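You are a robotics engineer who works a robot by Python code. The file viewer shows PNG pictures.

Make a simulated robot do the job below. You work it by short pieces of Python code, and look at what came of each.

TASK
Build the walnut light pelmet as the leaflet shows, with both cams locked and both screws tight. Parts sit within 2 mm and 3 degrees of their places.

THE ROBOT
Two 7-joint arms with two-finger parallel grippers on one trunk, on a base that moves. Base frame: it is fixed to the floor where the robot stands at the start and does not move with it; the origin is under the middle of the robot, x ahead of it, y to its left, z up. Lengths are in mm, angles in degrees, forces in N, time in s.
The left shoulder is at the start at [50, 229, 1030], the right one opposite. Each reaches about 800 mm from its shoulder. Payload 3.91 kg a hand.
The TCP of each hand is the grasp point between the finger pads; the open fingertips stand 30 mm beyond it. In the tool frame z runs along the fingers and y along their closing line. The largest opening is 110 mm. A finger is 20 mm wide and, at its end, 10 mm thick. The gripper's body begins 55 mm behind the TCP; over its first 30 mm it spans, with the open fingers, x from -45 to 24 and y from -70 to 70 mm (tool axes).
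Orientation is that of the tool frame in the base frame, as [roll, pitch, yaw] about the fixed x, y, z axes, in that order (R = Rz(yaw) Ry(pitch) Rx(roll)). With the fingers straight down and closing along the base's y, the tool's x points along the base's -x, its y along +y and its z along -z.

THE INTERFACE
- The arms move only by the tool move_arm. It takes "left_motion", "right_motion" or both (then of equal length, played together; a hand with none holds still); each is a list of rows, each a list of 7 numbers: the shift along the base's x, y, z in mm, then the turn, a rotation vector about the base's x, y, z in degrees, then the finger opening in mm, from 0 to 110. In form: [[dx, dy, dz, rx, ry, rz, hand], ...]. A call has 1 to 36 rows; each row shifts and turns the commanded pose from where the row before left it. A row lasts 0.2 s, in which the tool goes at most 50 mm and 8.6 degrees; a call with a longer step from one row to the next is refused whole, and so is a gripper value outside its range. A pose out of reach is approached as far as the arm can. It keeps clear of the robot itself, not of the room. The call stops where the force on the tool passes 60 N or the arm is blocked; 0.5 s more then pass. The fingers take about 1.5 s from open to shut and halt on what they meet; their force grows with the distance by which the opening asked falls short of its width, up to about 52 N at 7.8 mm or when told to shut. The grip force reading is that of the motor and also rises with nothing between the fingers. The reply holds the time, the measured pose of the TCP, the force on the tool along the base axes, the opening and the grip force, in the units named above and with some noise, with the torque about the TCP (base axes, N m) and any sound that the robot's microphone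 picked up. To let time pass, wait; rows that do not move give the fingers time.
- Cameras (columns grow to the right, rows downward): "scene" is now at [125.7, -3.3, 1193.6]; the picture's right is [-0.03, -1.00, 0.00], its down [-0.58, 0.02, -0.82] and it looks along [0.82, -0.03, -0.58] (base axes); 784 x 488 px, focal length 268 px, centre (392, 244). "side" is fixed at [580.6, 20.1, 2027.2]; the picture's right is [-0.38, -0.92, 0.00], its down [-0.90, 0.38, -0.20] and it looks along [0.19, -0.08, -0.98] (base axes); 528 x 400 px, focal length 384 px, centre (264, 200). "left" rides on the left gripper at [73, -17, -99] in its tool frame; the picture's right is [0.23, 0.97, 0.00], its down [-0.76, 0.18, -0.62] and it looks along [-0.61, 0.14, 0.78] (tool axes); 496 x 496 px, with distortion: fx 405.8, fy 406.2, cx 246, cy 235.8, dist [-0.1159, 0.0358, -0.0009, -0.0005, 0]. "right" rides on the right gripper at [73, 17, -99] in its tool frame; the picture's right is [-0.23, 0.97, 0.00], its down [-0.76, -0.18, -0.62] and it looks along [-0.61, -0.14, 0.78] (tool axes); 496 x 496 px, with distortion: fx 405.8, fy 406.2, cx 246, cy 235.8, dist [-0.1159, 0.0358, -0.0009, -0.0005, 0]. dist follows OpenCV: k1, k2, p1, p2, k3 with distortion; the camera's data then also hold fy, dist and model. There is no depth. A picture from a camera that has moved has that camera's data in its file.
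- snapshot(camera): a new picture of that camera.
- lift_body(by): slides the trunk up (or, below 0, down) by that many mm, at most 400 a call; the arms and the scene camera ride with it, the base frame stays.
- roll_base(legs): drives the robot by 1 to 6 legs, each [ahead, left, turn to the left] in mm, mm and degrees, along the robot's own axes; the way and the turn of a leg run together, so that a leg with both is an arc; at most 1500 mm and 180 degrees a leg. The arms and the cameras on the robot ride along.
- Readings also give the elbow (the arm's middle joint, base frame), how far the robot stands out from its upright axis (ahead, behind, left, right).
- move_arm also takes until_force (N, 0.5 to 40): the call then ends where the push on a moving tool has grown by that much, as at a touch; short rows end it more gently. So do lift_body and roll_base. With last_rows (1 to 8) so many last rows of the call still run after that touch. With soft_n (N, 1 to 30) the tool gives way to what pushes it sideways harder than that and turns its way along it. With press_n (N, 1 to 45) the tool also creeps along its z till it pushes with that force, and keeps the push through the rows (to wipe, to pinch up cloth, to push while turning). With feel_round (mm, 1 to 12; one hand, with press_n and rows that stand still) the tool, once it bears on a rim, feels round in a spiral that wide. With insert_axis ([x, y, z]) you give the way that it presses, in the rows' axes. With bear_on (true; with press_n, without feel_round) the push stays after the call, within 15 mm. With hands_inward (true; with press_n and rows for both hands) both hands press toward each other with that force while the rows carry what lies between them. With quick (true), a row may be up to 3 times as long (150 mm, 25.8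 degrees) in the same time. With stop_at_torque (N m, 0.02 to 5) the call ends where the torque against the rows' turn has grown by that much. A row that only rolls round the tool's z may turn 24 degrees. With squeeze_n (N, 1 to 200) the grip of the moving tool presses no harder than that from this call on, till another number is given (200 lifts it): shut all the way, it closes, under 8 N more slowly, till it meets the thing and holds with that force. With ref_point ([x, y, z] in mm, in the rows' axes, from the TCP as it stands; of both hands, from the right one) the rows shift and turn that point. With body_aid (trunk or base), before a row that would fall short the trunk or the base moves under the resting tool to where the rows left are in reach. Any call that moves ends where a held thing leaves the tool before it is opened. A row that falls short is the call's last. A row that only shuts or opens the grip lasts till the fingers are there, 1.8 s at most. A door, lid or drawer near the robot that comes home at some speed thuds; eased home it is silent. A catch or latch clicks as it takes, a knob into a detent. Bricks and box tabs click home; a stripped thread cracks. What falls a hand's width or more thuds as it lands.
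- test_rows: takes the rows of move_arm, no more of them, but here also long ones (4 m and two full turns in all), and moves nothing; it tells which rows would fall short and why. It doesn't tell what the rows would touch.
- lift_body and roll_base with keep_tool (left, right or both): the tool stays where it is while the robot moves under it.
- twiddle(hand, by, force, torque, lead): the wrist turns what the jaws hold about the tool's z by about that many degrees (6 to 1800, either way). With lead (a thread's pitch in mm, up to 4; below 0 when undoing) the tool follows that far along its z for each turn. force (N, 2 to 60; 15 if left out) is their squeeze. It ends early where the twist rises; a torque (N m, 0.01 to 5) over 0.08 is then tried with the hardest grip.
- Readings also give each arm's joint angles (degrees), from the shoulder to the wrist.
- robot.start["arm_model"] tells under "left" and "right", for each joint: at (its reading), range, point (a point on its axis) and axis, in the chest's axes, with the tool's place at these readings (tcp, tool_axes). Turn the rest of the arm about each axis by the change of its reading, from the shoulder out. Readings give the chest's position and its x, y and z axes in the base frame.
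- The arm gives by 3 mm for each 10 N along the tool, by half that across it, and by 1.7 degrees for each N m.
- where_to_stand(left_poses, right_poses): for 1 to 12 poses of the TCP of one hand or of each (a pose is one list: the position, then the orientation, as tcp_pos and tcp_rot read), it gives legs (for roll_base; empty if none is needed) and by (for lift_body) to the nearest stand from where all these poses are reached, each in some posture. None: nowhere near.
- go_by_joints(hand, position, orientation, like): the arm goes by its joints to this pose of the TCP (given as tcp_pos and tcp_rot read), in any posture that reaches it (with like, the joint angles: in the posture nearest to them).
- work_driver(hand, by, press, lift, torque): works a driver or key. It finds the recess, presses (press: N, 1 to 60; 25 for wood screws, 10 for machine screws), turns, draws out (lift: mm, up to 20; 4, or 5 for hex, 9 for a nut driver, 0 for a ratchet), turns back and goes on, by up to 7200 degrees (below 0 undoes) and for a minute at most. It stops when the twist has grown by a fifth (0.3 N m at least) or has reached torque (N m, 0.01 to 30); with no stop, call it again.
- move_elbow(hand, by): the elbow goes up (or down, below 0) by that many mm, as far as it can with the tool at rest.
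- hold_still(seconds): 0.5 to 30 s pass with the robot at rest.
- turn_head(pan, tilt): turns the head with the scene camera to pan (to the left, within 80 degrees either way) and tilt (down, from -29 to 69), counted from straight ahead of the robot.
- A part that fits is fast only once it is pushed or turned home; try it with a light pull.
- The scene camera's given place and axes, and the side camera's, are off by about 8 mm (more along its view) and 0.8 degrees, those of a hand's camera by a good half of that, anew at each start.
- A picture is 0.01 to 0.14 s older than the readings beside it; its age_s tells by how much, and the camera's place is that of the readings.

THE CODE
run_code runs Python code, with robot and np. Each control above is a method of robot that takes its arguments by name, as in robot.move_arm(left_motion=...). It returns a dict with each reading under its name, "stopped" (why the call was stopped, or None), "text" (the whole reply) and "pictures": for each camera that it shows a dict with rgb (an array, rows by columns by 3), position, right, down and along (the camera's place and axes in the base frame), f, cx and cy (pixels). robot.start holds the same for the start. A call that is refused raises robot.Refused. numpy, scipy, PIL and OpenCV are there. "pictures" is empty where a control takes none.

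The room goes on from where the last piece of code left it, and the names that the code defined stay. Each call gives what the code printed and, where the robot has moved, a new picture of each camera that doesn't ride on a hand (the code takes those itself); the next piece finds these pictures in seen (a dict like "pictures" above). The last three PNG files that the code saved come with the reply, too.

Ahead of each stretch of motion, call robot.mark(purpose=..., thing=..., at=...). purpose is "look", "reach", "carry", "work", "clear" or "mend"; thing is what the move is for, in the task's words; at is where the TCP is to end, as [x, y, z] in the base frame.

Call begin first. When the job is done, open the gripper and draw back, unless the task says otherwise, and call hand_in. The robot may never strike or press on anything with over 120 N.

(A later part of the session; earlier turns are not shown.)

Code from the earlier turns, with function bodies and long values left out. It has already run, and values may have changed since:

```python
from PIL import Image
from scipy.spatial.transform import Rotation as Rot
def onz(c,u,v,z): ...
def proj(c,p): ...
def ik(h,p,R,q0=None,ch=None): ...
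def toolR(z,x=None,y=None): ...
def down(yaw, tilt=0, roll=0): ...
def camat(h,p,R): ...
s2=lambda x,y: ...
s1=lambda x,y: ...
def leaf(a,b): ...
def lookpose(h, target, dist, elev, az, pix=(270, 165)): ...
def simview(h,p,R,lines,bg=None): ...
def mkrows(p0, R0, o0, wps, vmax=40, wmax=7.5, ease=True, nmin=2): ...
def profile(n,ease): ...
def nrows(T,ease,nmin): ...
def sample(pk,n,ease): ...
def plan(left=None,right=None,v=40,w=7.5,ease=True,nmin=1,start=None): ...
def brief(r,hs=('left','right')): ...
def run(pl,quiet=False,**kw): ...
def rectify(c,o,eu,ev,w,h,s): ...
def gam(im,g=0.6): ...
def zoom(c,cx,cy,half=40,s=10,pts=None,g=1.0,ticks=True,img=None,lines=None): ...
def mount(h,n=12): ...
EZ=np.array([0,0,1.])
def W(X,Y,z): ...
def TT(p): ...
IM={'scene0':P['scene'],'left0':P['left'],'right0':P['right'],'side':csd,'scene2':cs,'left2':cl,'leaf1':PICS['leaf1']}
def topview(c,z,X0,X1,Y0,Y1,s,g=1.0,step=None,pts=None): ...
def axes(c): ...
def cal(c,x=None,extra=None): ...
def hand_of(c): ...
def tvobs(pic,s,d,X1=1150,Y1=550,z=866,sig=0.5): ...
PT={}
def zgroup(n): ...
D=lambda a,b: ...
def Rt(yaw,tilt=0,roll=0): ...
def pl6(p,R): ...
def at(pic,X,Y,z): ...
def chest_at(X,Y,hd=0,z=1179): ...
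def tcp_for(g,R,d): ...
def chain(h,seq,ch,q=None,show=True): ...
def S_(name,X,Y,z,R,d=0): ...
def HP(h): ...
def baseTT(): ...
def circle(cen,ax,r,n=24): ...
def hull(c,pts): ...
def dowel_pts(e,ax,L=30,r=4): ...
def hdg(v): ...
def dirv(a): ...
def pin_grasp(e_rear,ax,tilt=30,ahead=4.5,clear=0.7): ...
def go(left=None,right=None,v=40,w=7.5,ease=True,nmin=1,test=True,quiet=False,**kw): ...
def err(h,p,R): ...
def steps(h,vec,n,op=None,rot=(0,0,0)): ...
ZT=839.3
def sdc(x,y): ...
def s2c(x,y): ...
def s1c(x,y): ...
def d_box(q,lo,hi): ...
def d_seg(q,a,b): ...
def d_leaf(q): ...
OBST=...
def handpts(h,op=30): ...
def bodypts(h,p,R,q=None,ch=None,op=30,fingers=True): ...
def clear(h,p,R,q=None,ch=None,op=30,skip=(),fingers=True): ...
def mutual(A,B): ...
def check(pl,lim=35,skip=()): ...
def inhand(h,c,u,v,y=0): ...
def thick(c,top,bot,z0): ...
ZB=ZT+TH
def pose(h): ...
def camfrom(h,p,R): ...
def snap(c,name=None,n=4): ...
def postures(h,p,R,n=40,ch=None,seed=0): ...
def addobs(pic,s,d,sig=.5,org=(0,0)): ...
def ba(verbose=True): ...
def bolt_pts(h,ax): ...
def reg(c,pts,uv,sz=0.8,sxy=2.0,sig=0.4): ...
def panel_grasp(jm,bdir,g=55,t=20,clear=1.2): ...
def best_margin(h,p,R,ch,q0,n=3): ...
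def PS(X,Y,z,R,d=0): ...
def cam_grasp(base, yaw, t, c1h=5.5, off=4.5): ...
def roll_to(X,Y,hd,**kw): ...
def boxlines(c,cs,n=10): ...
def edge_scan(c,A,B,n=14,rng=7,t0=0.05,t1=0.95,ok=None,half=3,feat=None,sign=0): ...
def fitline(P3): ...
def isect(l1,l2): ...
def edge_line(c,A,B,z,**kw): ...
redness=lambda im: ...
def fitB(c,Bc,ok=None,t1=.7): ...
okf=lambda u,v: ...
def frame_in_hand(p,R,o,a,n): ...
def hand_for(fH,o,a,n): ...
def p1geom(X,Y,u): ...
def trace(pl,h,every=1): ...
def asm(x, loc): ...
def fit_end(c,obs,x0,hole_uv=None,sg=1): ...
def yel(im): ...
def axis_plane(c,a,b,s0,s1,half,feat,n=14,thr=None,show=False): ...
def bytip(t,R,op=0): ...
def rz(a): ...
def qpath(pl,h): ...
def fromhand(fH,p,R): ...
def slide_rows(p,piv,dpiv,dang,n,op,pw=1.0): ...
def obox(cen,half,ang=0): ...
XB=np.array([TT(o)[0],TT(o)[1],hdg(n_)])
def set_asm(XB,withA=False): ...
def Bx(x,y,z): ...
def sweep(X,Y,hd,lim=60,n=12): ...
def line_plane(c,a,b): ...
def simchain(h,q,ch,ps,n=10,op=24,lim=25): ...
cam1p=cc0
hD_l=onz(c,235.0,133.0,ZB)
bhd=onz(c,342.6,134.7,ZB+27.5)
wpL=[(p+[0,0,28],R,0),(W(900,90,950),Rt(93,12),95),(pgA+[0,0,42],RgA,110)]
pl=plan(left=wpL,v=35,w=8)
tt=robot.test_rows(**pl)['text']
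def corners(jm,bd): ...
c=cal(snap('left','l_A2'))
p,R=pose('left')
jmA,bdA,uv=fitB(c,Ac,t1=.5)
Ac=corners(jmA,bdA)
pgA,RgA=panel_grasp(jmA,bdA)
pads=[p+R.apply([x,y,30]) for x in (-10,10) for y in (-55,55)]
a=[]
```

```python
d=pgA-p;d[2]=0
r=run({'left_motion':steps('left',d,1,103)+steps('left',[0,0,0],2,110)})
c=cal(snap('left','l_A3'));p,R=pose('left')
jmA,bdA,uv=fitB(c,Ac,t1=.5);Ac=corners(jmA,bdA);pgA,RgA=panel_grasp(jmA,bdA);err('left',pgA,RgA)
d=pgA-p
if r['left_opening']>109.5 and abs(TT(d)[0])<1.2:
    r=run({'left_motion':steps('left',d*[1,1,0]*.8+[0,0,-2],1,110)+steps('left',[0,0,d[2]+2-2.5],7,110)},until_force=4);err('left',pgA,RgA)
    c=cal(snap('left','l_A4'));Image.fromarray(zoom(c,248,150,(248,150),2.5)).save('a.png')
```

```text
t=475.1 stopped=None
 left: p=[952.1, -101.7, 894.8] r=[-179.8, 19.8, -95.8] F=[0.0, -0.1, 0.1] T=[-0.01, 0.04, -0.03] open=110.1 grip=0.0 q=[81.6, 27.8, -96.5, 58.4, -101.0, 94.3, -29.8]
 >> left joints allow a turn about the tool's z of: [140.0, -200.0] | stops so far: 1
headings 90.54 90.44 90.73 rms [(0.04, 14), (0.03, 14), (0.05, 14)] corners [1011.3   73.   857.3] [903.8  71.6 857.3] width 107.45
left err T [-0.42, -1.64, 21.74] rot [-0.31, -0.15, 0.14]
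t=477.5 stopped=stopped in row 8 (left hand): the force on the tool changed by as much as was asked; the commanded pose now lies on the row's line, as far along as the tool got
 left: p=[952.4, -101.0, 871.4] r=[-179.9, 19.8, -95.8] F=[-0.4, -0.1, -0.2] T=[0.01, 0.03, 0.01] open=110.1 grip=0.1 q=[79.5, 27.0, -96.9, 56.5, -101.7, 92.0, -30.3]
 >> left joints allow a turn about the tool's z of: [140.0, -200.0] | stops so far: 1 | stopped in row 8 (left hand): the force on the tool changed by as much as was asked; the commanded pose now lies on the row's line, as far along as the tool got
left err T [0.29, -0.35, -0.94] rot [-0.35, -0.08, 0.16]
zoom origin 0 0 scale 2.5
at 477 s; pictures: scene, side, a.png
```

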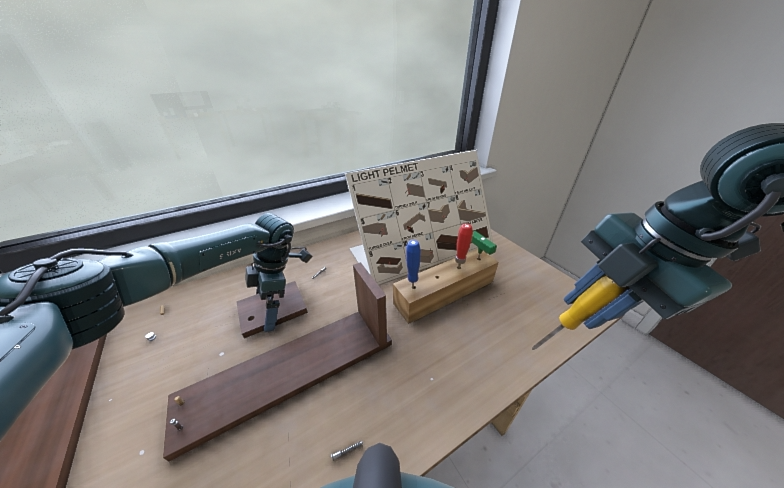

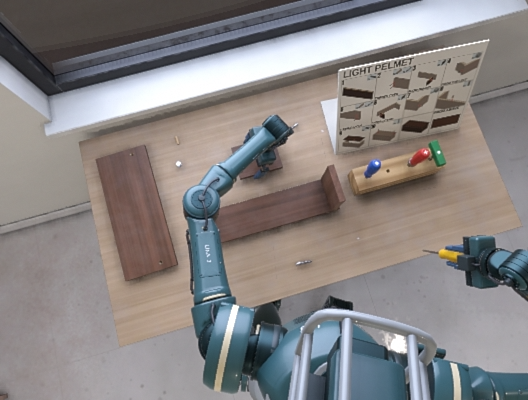

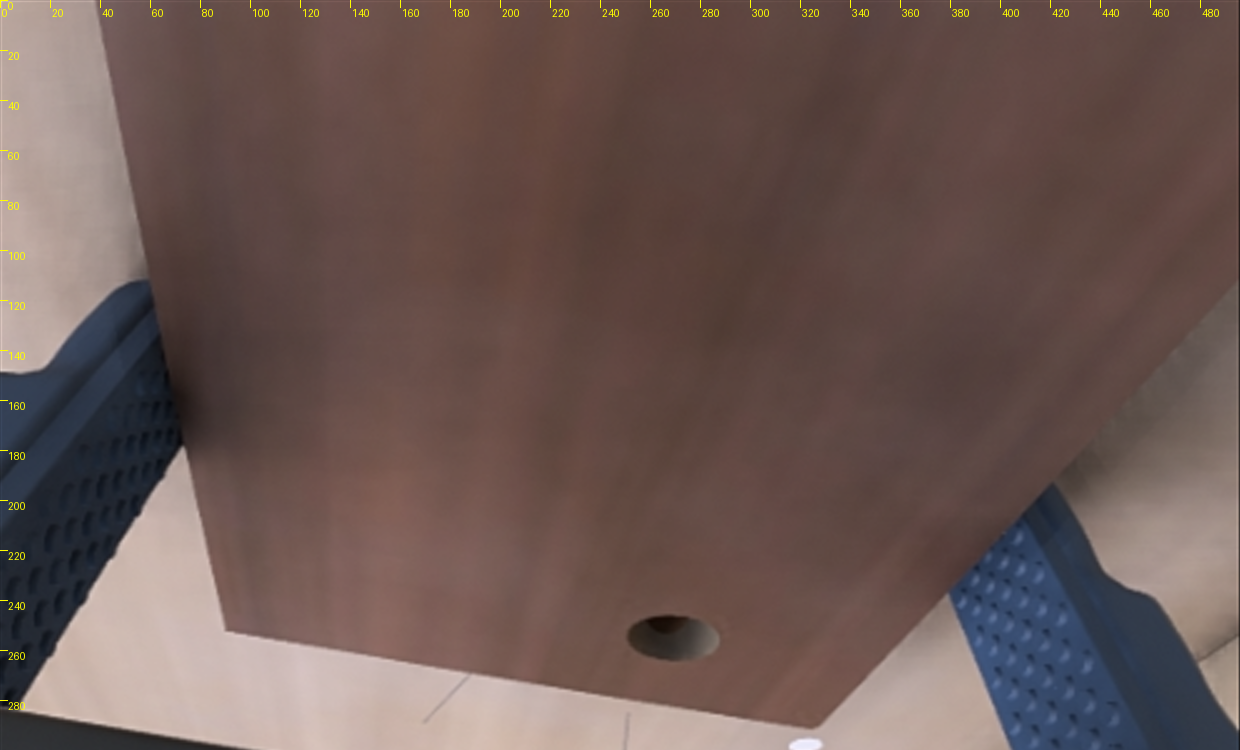

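```python
r=run({'left_motion':[[0,0,.7,0,0,0,110]]+steps('left',[0,0,0],2,90)})
c=cal(snap('left','l_A5'));p,R=pose('left')
e1=edge_line(c,Ac['FL'],Ac['BL'],ZB,feat=redness,half=4);e2=edge_line(c,Ac['BL'],Ac['BR'],ZB,t0=.02,t1=.18,feat=redness,half=4);e3=edge_line(c,Ac['FL'],Ac['FR'],ZB,t0=.02,t1=.18,feat=redness,half=4)
a_,b_=isect(e1,e2),isect(e1,e3);print(TT(a_),TT(b_),np.linalg.norm(a_-b_),hdg(e1[1])+90)
jm=(a_+b_)/2;bd=dirv((hdg(e1[1])+90+hdg(bdA))/2)
AH=frame_in_hand(p,R,jm-[0,0,9],bd,EZ);print(AH[0],AH[1].as_matrix().round(3))
chA=onz(c,269.3,255,ZB);print('cam hole from joint/bottom',(jm-chA)@bd,(chA-b_)@np.cross(bd,EZ))
uA=dirv(XB[2]);bot=dirv(XB[2]+90)
oA=np.r_[bhd[:2],ZB]-bot*19.5;print('panel origin',TT(oA),TT(hD_l+bot*24.8))
pA,RA=hand_for(AH,oA+[0,0,42],-EZ,uA)
wpL=[(p+[0,0,45],R,90),(W(890,110,985),Rt(92,-20),90),(W(800,185,985),Rt(90,-60),90),(pA,RA,90)]
pl=plan(left=wpL,v=35,w=7);check(pl,40,skip=('pA',));print(qpath(pl,'left'),robot.test_rows(**pl)['text'])
def heldpts(pl,h,fH,loc):
    p_,R_=pose(h);out=[]
    for row in pl[h+'_motion']:
        p_=p_+row[:3];R_=Rot.from_rotvec(row[3:6],degrees=True)*R_;out.append(TT(p_+R_.apply(fH[0])+(R_*fH[1]).apply(loc)))
    return np.array(out)
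def heldclear(pl,h,fH,loc,skip=(),lim=30):
    P=heldpts(pl,h,fH,loc);o={}
    for k,f in OBST.items():
        if k in skip: continue
        d=np.array([f(x).min() for x in P]);o[k]=(round(d.min()),int(d.argmin())+1)
    print('held',{k:v for k,v in o.items() if v[0]<lim})
locA=np.array([[x,y,z] for x in (0,-70,-141.5) for y in (-9,9) for z in np.linspace(-53.5,53.5,12)])
heldclear(pl,'left',AH,locA,skip=('pA',))
```

```text
t=478.3 stopped=None
 left: p=[952.5, -100.7, 871.8] r=[-179.9, 19.8, -95.8] F=[0.8, 0.3, -0.2] T=[-0.03, -0.01, 0.0] open=106.7 grip=52.3 q=[79.5, 27.1, -96.9, 56.6, -101.7, 92.0, -30.3]
 >> left joints allow a turn about the tool's z of: [140.0, -200.0] | stops so far: 1
[1011.1   71.4  857.3] [904.6  70.  857.3] 106.57918791474302 90.74823449936322
[-50.7  -0.   42.8] [[-0.9 -0.3  0. ]
 [-0.  -0.  -1. ]
 [ 0.3 -0.9  0. ]]
cam hole from joint/bottom 23.593174309337968 33.92157358412625
panel origin [778.  173.5 857.3] [778.  173.8 857.3]
17 rows; near: {('left', 'table'): (10, 1)} end q {'left': [85, 107, -117, 111, -13, 52, -114]}
{'err': np.float64(0.0), 'minq6': 48, 'maxstep': 13, 'margin': 20, 'end': [85, 107, -117, 111, -13, 52, -114]} every row is in reach
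held {'table': (10, 1), 'bolt': (16, 17), 'dowel': (24, 17)}
at 478 s; pictures: scene, side
```

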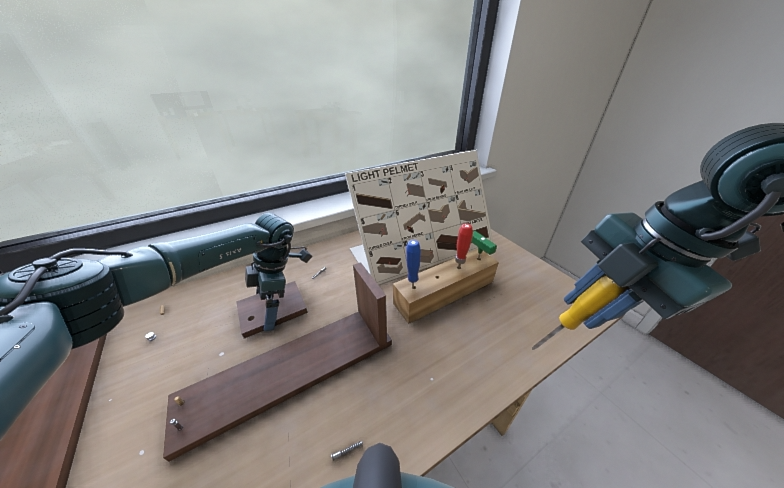

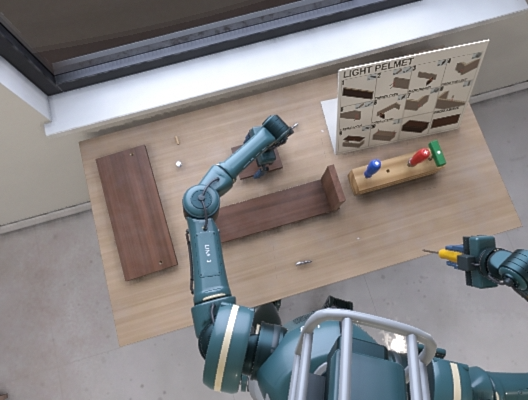

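```python
cpos=np.array(c['position']);k_=107.1/106.58;jm=cpos+(jm-cpos)*k_
AH=frame_in_hand(p,R,jm-[0,0,9],bd,EZ);print(AH[0])
pA,RA=hand_for(AH,oA+[0,0,41],-EZ,uA);wpL[-1]=(pA,RA,90);pl=plan(left=wpL,v=35,w=7)
robot.mark(purpose="carry",thing="second end panel",at=[float(x) for x in pA-[0,0,41]])
r=run(pl);err('left',pA,RA)
c=cal(snap('left','l_A6'));p,R=pose('left')
def held(fH,loc,p,R): return p+R.apply(fH[0])+(R*fH[1]).apply(loc)
outl=held(AH,[[-60,9,-53.5],[0,9,-53.5],[0,9,53.5],[-60,9,53.5]],p,R)
Image.fromarray(zoom(c,230,265,(160,75),4,lines=[proj(c,outl)],pts=proj(c,[hD_l,hD_l+[0,0,18],bhd,bhd-[0,0,27.5]]),g=.8)).save('a.png')
```

```text
[-51.3   0.   43.4]
t=482.0 stopped=None
 left: p=[795.1, 107.8, 961.6] r=[-179.8, -70.1, -96.2] F=[0.1, -0.2, -1.4] T=[0.02, -0.02, -0.03] open=106.7 grip=52.2 q=[78.0, 107.0, -112.0, 111.4, -9.8, 50.8, -116.2]
 >> left joints allow a turn about the tool's z of: [100.0, -350.0] | stops so far: 1
left err T [-0.14, -0.0, 0.73] rot [0.14, -0.1, 0.48]
zoom origin 70 190 scale 4
at 482 s; pictures: scene, side, a.png
```

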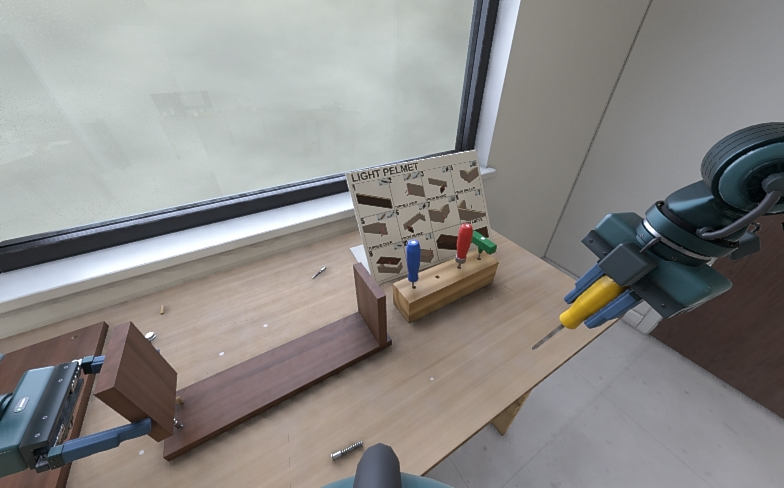

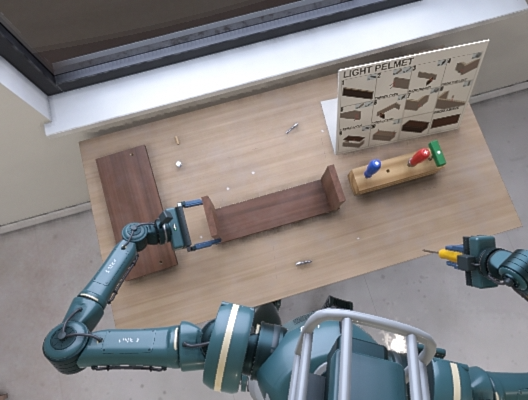

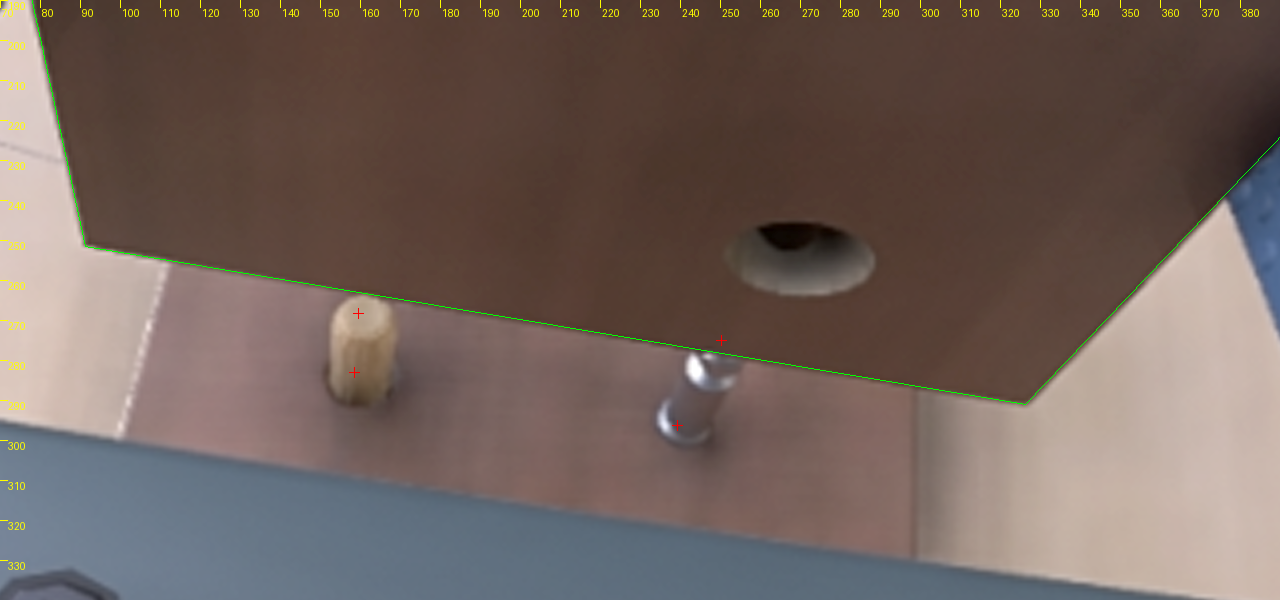

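```python
print(proj(c,bhd-[0,0,27.5]))
fx=reg(c,[hD_l+[0,0,18],hD_l,bhd-[0,0,27.5]],[[160.6,268.3],[159.8,283.8],[241.4,294.8]],sig=.6)
hb=fx(held(AH,[[0,0,19.5],[0,0,-24.8]],p,R));print(TT(hb[0]-bhd),TT(hb[1]-hD_l),'heading err',hdg(hb[0]-hb[1])-hdg(bhd-hD_l),hdg(hb[0]-hb[1]))
d=-((hb[0]-bhd)+(hb[1]-hD_l))/2;d[2]=-9;rot=(RA*R.inv()).as_rotvec(degrees=True);print(rot)
robot.mark(purpose="work",thing="second end panel onto dowel and bolt",at=[float(x) for x in p-[0,0,41]])
r=run({'left_motion':steps('left',d,3,90,rot)},quiet=True)
r=run({'left_motion':steps('left',[0,0,-34],12,90)},until_force=8)
p,R=pose('left');print('joint above board',held(AH,[0,0,0],p,R)[2]-ZB)
c=cal(snap('left','l_A7'));Image.fromarray(zoom(c,230,265,(160,75),4,g=.8)).save('a.png')
```

```text
[239.3 296.4]
reg [0.61, 0.09, -0.33] [0.01, -0.05, -0.06] res [ 0.5 -0.2  0.2 -0.9 -0.7  1.2]
[39.8  0.3 13.8] [-48.8  -0.   41.2] heading err 180.0321693729866 0.2479062536928258
[-0.1  0.1 -0.5]
t=484.5 stopped=stopped in row 5 (left hand): the force on the tool changed by as much as was asked; the commanded pose now lies on the row's line, as far along as the tool got
 left: p=[799.7, 108.7, 948.2] r=[179.5, -70.4, -96.1] F=[0.6, -0.8, 0.6] T=[0.02, 0.03, 0.0] open=106.7 grip=51.7 q=[78.0, 104.5, -114.5, 108.6, -7.6, 51.3, -119.6]
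 >> left joints allow a turn about the tool's z of: [100.0, -310.0] | stops so far: 1 | stopped in row 5 (left hand): the force on the tool changed by as much as was asked; the commanded pose now lies on the row's line, as far along as the tool got
joint above board 27.41438826447643
zoom origin 70 190 scale 4
at 484 s; pictures: scene, side, a.png
```

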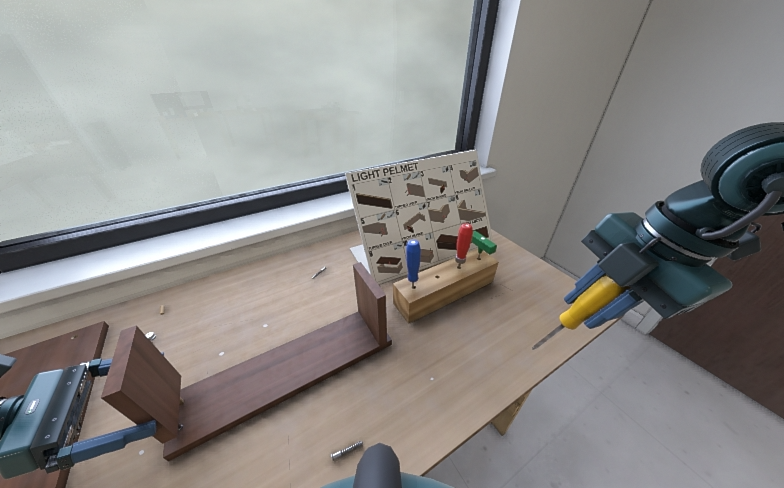

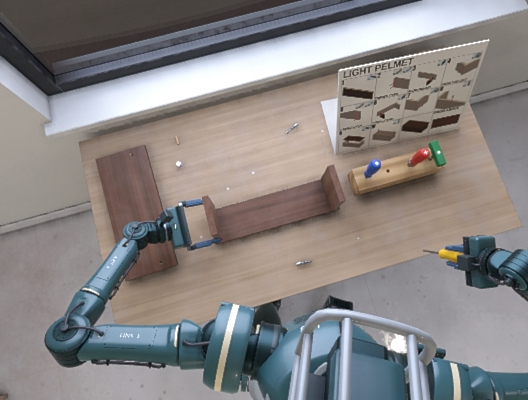

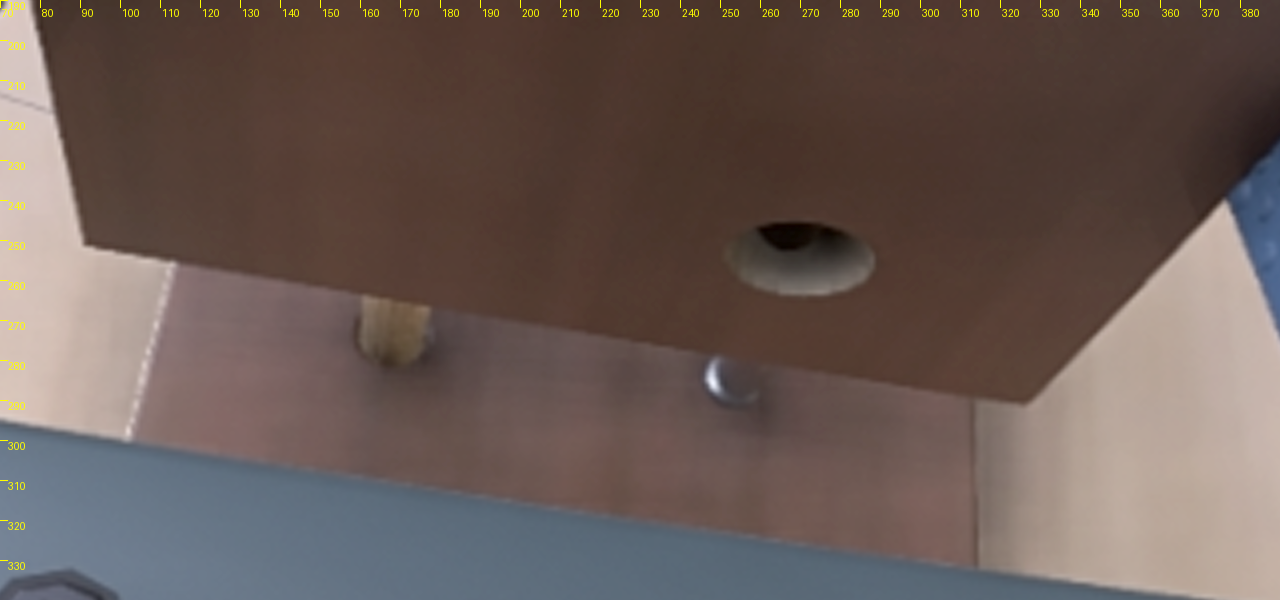

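```python
print(proj(c,[hD_l,bhd-[0,0,27.5]]))
fx=reg(c,[hD_l,bhd-[0,0,27.5]],[[168.3,273.8],[253.5,284.8]],sig=.6)
hb=fx(held(AH,[[0,0,-19.5],[0,0,24.8]],p,R));print(TT(hb[0]-bhd),TT(hb[1]-hD_l),'heading err',hdg(hb[0]-hb[1])-hdg(bhd-hD_l))
d=-((hb[0]-bhd)+(hb[1]-hD_l))/2;d[2]=0;print(TT(d),(RA*R.inv()).as_rotvec(degrees=True))
robot.mark(purpose="mend",thing="second end panel onto dowel and bolt",at=[float(x) for x in p+d])
r=run({'left_motion':steps('left',d*.3+[0,0,2.5],1,90)+steps('left',d*.7,2,90)},quiet=True)
c=cal(snap('left','l_A8'));p,R=pose('left')
Image.fromarray(zoom(c,230,265,(160,75),4,g=.8,pts=proj(c,[hD_l,bhd-[0,0,27.5]]))).save('a.png');print(proj(c,[hD_l,bhd-[0,0,27.5]]))
```

```text
[[166.9 270.3]
 [251.6 284. ]]
reg [0.95, -0.99, 0.07] [-0.02, -0.04, -0.06] res [ 0.2 -1.3 -0.2  1.2]
[4.8 0.9 0. ] [ 4.8  0.5 27.5] heading err 359.51726524243804
[-4.8 -0.7  0. ] [ 0.1 -0.1  0. ]
zoom origin 70 190 scale 4
[[158.9 274.2]
 [243.5 287. ]]
at 485 s; pictures: scene, side, a.png
```

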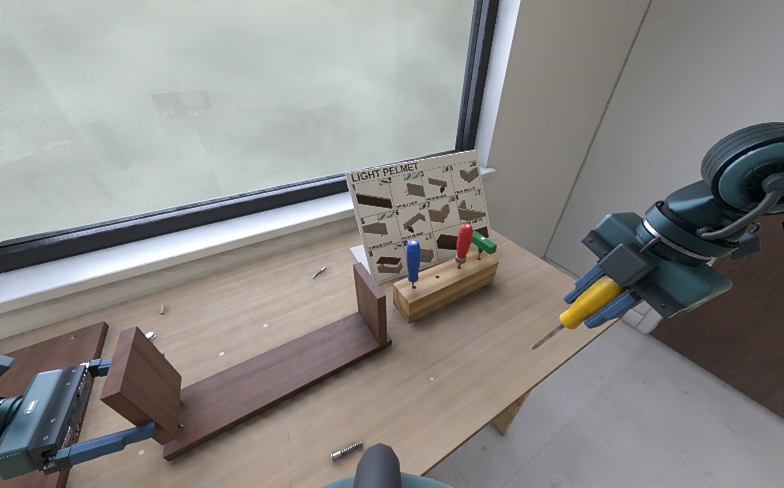

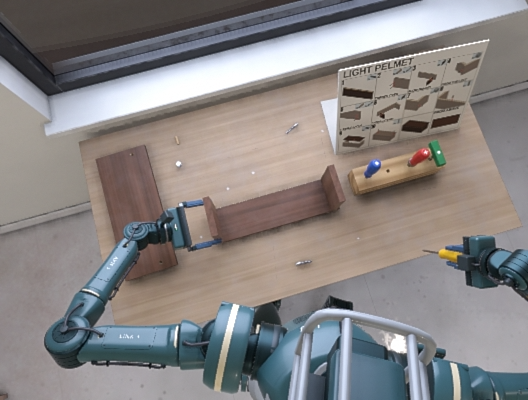

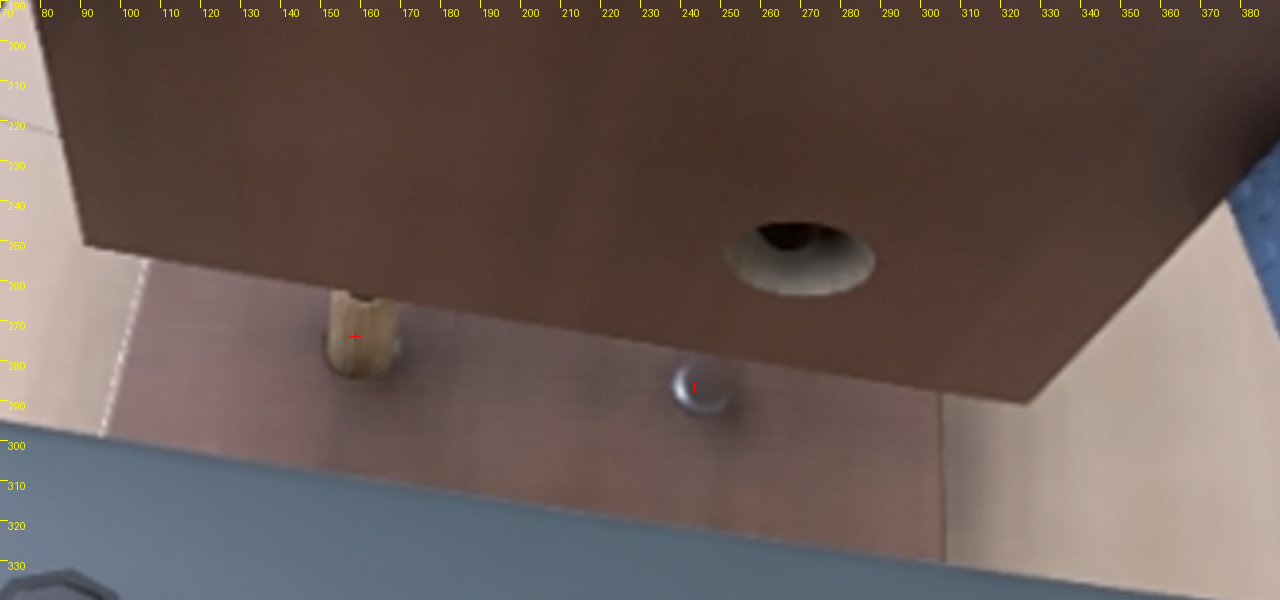

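```python
fx=reg(c,[hD_l,bhd-[0,0,27.5]],[[160.2,276.8],[245.6,287.4]],sig=.6)
hb=fx(held(AH,[[0,0,-19.5],[0,0,24.8]],p,R));print(TT(hb[0]-bhd),TT(hb[1]-hD_l))
d=-((hb[0]-bhd)+(hb[1]-hD_l))/2;d[2]=-1
robot.mark(purpose="work",thing="second end panel onto dowel and bolt",at=[float(x) for x in p-[0,0,30]])
r=run({'left_motion':steps('left',d,1,90)+steps('left',[0,0,-30],11,90)},until_force=10)
p,R=pose('left');print('joint above board',held(AH,[0,0,0],p,R)[2]-ZB)
c=cal(snap('left','l_A9'));Image.fromarray(zoom(c,230,265,(160,75),4,g=.8)).save('a.png')
```

```text
reg [0.9, -0.76, -0.1] [-0.01, -0.04, -0.05] res [ 0.3 -1.  -0.4  1. ]
[ 1.  -0.1  2.4] [ 1.  -0.9 29.8]
t=487.5 stopped=stopped in row 9 (left hand): the force on the tool changed by as much as was asked; the commanded pose now lies on the row's line, as far along as the tool got
 left: p=[794.6, 108.2, 935.7] r=[-180.0, -70.3, -96.2] F=[1.0, 0.5, -5.2] T=[0.19, 0.0, 0.49] open=106.7 grip=51.6 q=[77.5, 103.8, -116.8, 108.6, -5.7, 49.8, -123.2]
 >> left joints allow a turn about the tool's z of: [90.0, -310.0] | stops so far: 1 | stopped in row 9 (left hand): the force on the tool changed by as much as was asked; the commanded pose now lies on the row's line, as far along as the tool got
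joint above board 14.57749305295306
zoom origin 70 190 scale 4
at 487 s; pictures: scene, side, a.png
```

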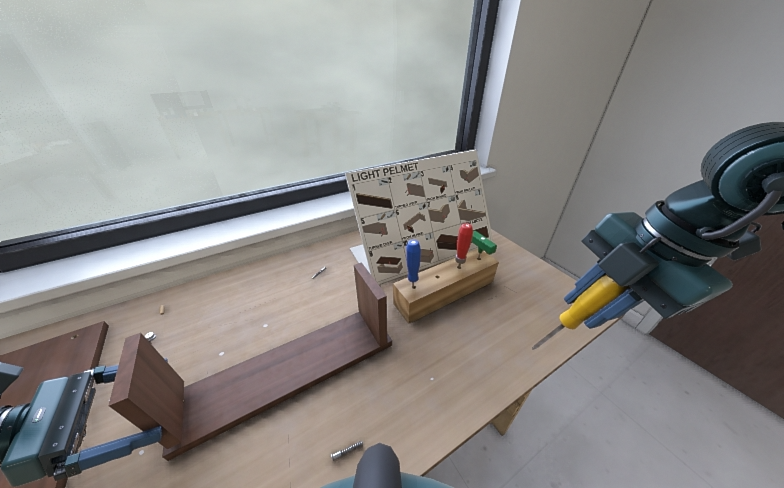

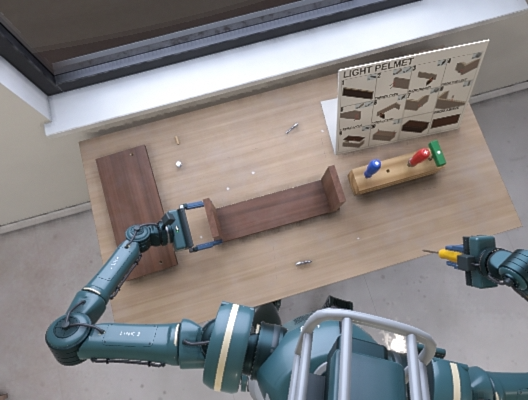

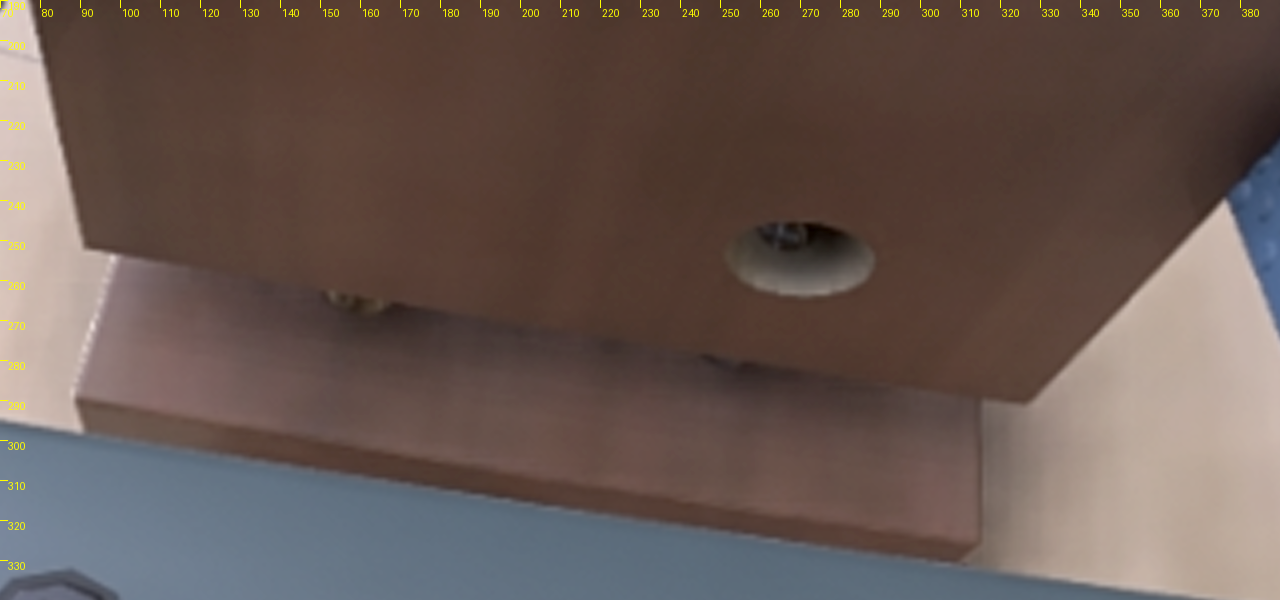

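```python
r=run({'left_motion':steps('left',[0,0,0],12,90)},press_n=40,insert_axis=[0,0,-1])
p,R=pose('left');print('joint above board',held(AH,[0,0,0],p,R)[2]-ZB,TT((R*AH[1]).apply([1,0,0])))
c=cal(snap('left','l_A10'));Image.fromarray(zoom(c,230,265,(160,75),4,g=.8)).save('a.png')
cs=cal(snap('scene'));Image.fromarray(zoom(cs,175,425,(35,45),10,g=.6)).save('b.png')
```

```text
t=490.0 stopped=None
 left: p=[793.9, 107.8, 919.3] r=[-178.6, -72.7, -97.6] F=[0.2, 7.7, 36.2] T=[-0.63, 0.15, 0.54] open=106.7 grip=52.6 q=[77.6, 100.3, -121.3, 105.0, 0.9, 51.8, -131.2]
 >> left joints allow a turn about the tool's z of: [40.0, -310.0] | stops so far: 1
joint above board 0.12136169704490385 [ 0. -0. -1.]
zoom origin 70 190 scale 4
zoom origin 140 380 scale 10
at 490 s; pictures: scene, side, a.png, b.png
```

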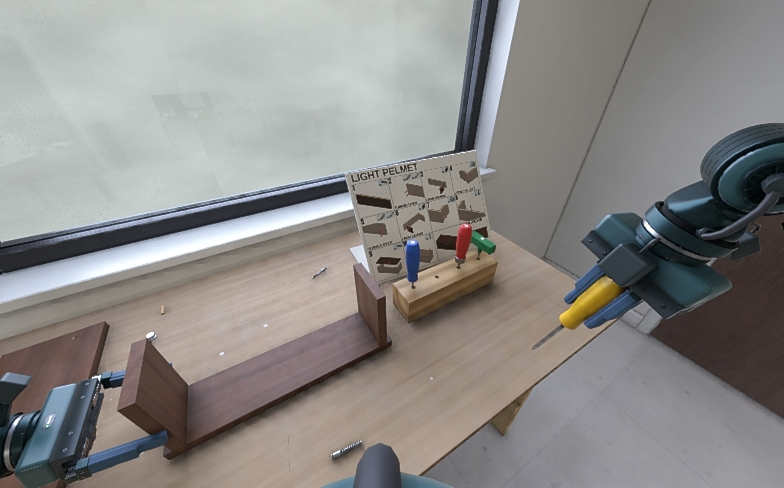

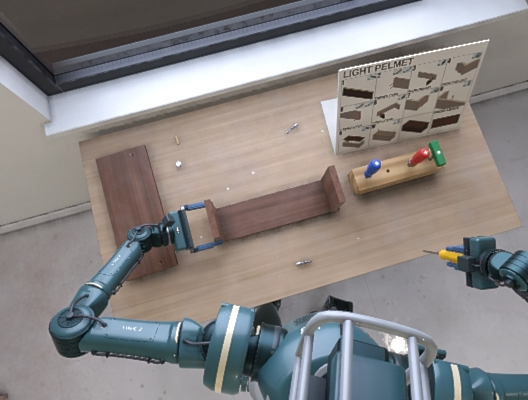

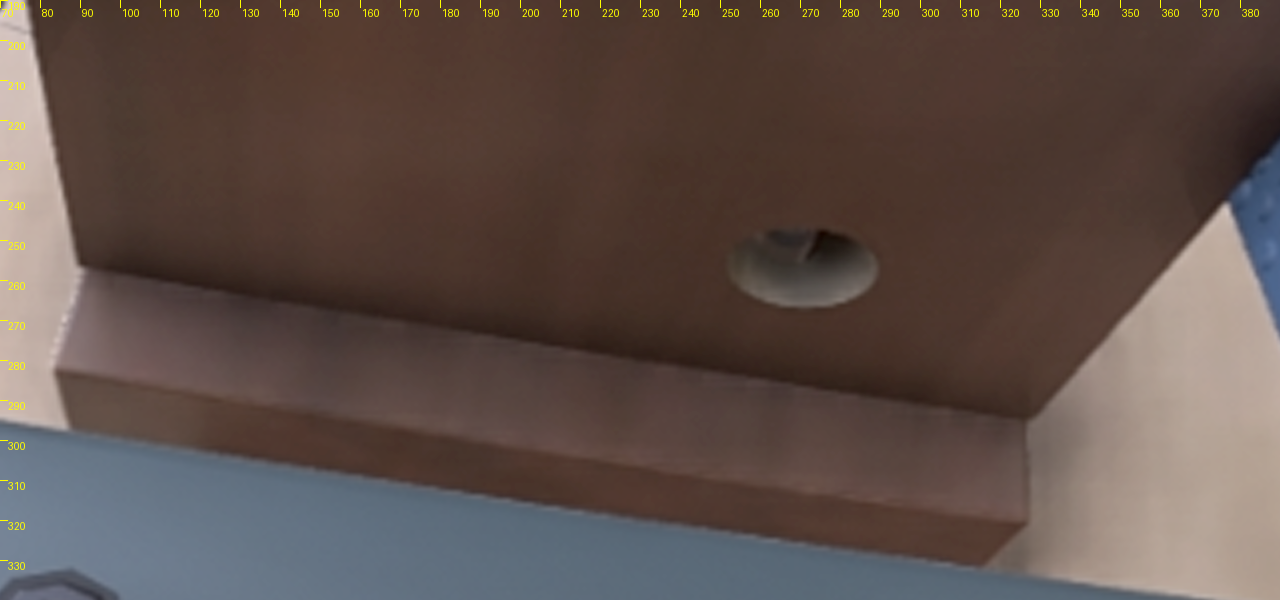

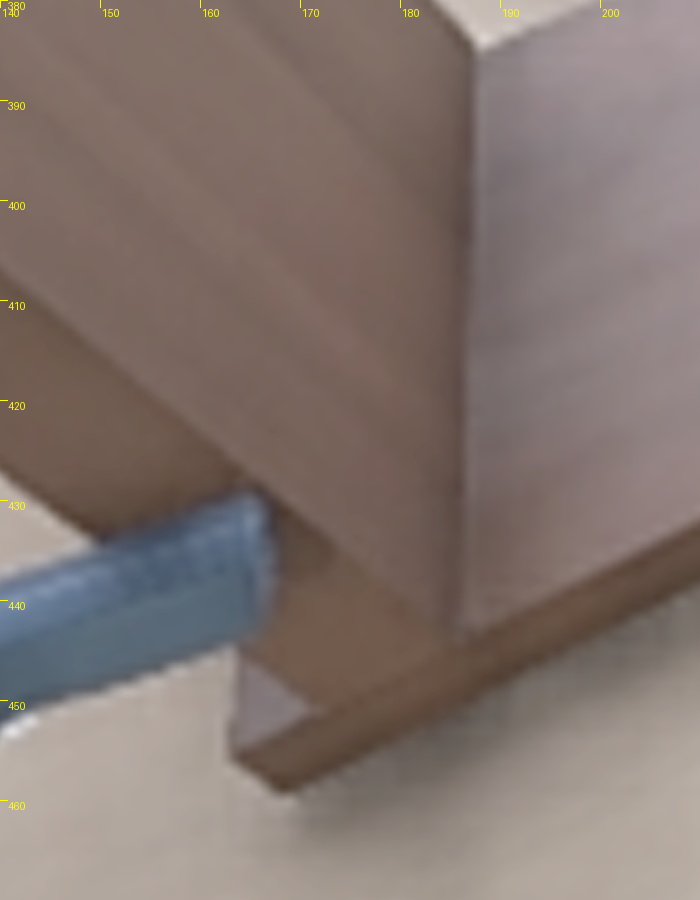

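```python
cA=cal(IM['l_A10'])
robot.mark(purpose="clear",thing="second end panel",at=[float(x) for x in p+uA*50])
r=run({'left_motion':[[0,1,5.5,0,0,0,90],[0,0,0,0,0,0,110],[0,0,0,0,0,0,110]]})
del OBST['pA'],OBST['bolt'],OBST['dowel'];set_asm(XB,True)
p,R=pose('left');camb=np.r_[cam1p[:2],ZT];pgc,Rgc=cam_grasp(camb,-62,20,6,5)
wpL=[(p+uA*48+[0,0,12],R,110),(W(860,290,955),Rt(125,-30),70),(W(940,275,945),Rt(215,8),40),(pgc+[0,0,22],Rgc,32)]
pl=plan(left=wpL,v=40,w=8.2);check(pl,35);print(qpath(pl,'left'));tt=robot.test_rows(**pl)['text'];print(tt)
if 'short' not in tt:
    robot.mark(purpose="reach",thing="second cam",at=[float(x) for x in pgc])
    r=run(pl);err('left',pgc+[0,0,22],Rgc);c=cal(snap('left','l_c1a'))
    u_,v_=proj(c,cam1p);Image.fromarray(zoom(c,u_,v_-5,40,12,lines=[proj(c,circle(cam1p,EZ,7.35))],g=.8)).save('a.png')
```

```text
t=490.9 stopped=None
 left: p=[794.6, 108.6, 910.8] r=[-179.6, -70.2, -97.5] F=[0.9, -0.3, -0.1] T=[-0.02, 0.01, -0.01] open=110.0 grip=0.0 q=[76.9, 99.9, -120.9, 105.1, -1.8, 50.6, -129.7]
 >> left joints allow a turn about the tool's z of: [60.0, -310.0] | stops so far: 1
32 rows; near: {('left', 'table'): (28, 32), ('left', 'A'): (-2, 1)} end q {'left': [34, 68, -31, 73, -96, 74, 139]}
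{'err': np.float64(0.0), 'minq6': 33, 'maxstep': 17, 'margin': 18, 'end': [34, 68, -31, 73, -96, 74, 139]}
every row is in reach
t=497.9 stopped=None
 left: p=[1027.2, 136.5, 899.9] r=[-179.6, 19.9, 111.8] F=[-0.6, -0.4, -1.1] T=[0.01, 0.03, 0.03] open=32.1 grip=0.0 q=[31.2, 63.6, -22.2, 72.1, -101.5, 78.9, 138.5]
 >> left joints allow a turn about the tool's z of: [310.0, -30.0] | stops so far: 1
left err T [1.08, 0.2, 0.85] rot [-0.01, 0.45, 0.12]
zoom origin 204 79 scale 12
at 498 s; pictures: scene, side, a.png
```

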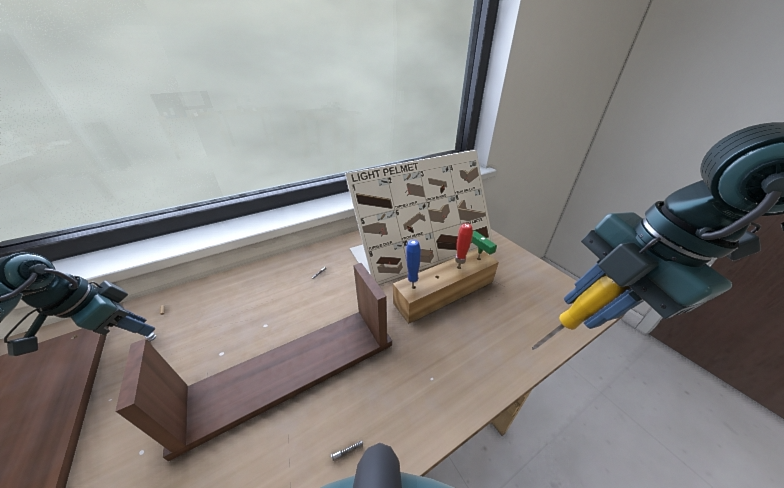

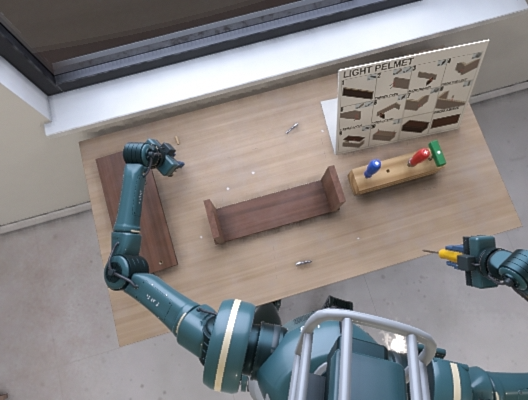

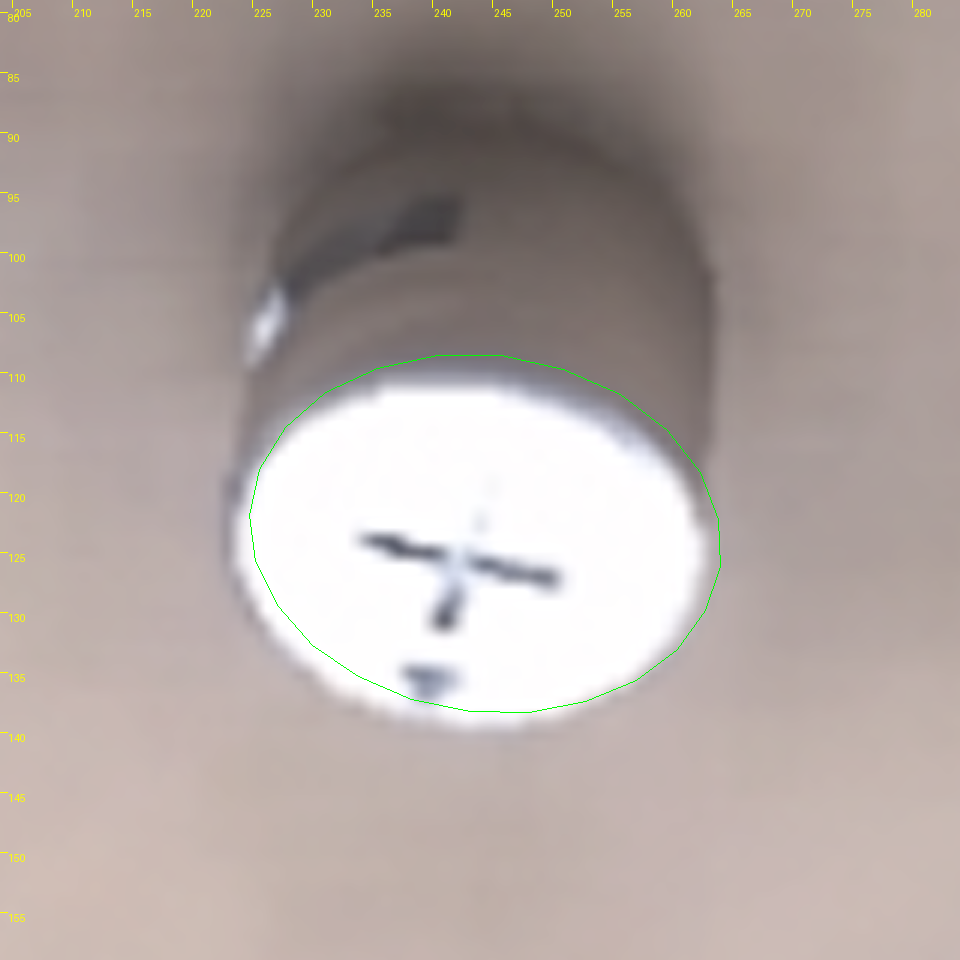

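```python
ct=onz(c,242.6,125.6,ZT+12);hs=[hdg(onz(c,239.6,136.3,ZT+12)-ct),hdg(onz(c,250.5,127.3,ZT+12)-onz(c,234.3,123.9,ZT+12))];print(TT(ct),hs)
yawc=-62+((hs[0]+62)+((hs[1]+62+45)%90-45))/2;print(yawc)
camb=np.r_[ct[:2],ZT];pgc,Rgc=cam_grasp(camb,yawc,20,6,5)
r=go(left=[(pgc+[0,0,8],Rgc,28),(pgc,Rgc,26)],v=10,nmin=4);err('left',pgc,Rgc)
c=cal(snap('left','l_c1b'));p,R=pose('left')
u_,v_=proj(c,ct);Image.fromarray(zoom(c,u_,v_-5,55,9,lines=[proj(c,circle(ct,EZ,7.35))],pts=proj(c,[ct]),g=.8)).save('a.png');print(u_,v_)
```

```text
[1006.7  246.2  851.3] [-61.69712740936131, 28.972061139192185]
-61.36253313508456
t=499.2 stopped=None
 left: p=[1025.2, 135.4, 875.9] r=[179.9, 19.9, 111.9] F=[-0.3, -0.5, -0.7] T=[-0.01, 0.01, 0.01] open=26.0 grip=0.1 q=[29.0, 62.5, -22.8, 71.5, -102.4, 75.6, 138.1]
 >> left joints allow a turn about the tool's z of: [310.0, -30.0] | stops so far: 1
left err T [-0.29, -0.35, -0.73] rot [0.13, 0.02, -0.21]
zoom origin 187 113 scale 9
242.24987479425607 172.8324298762641
at 499 s; pictures: scene, side, a.png
```

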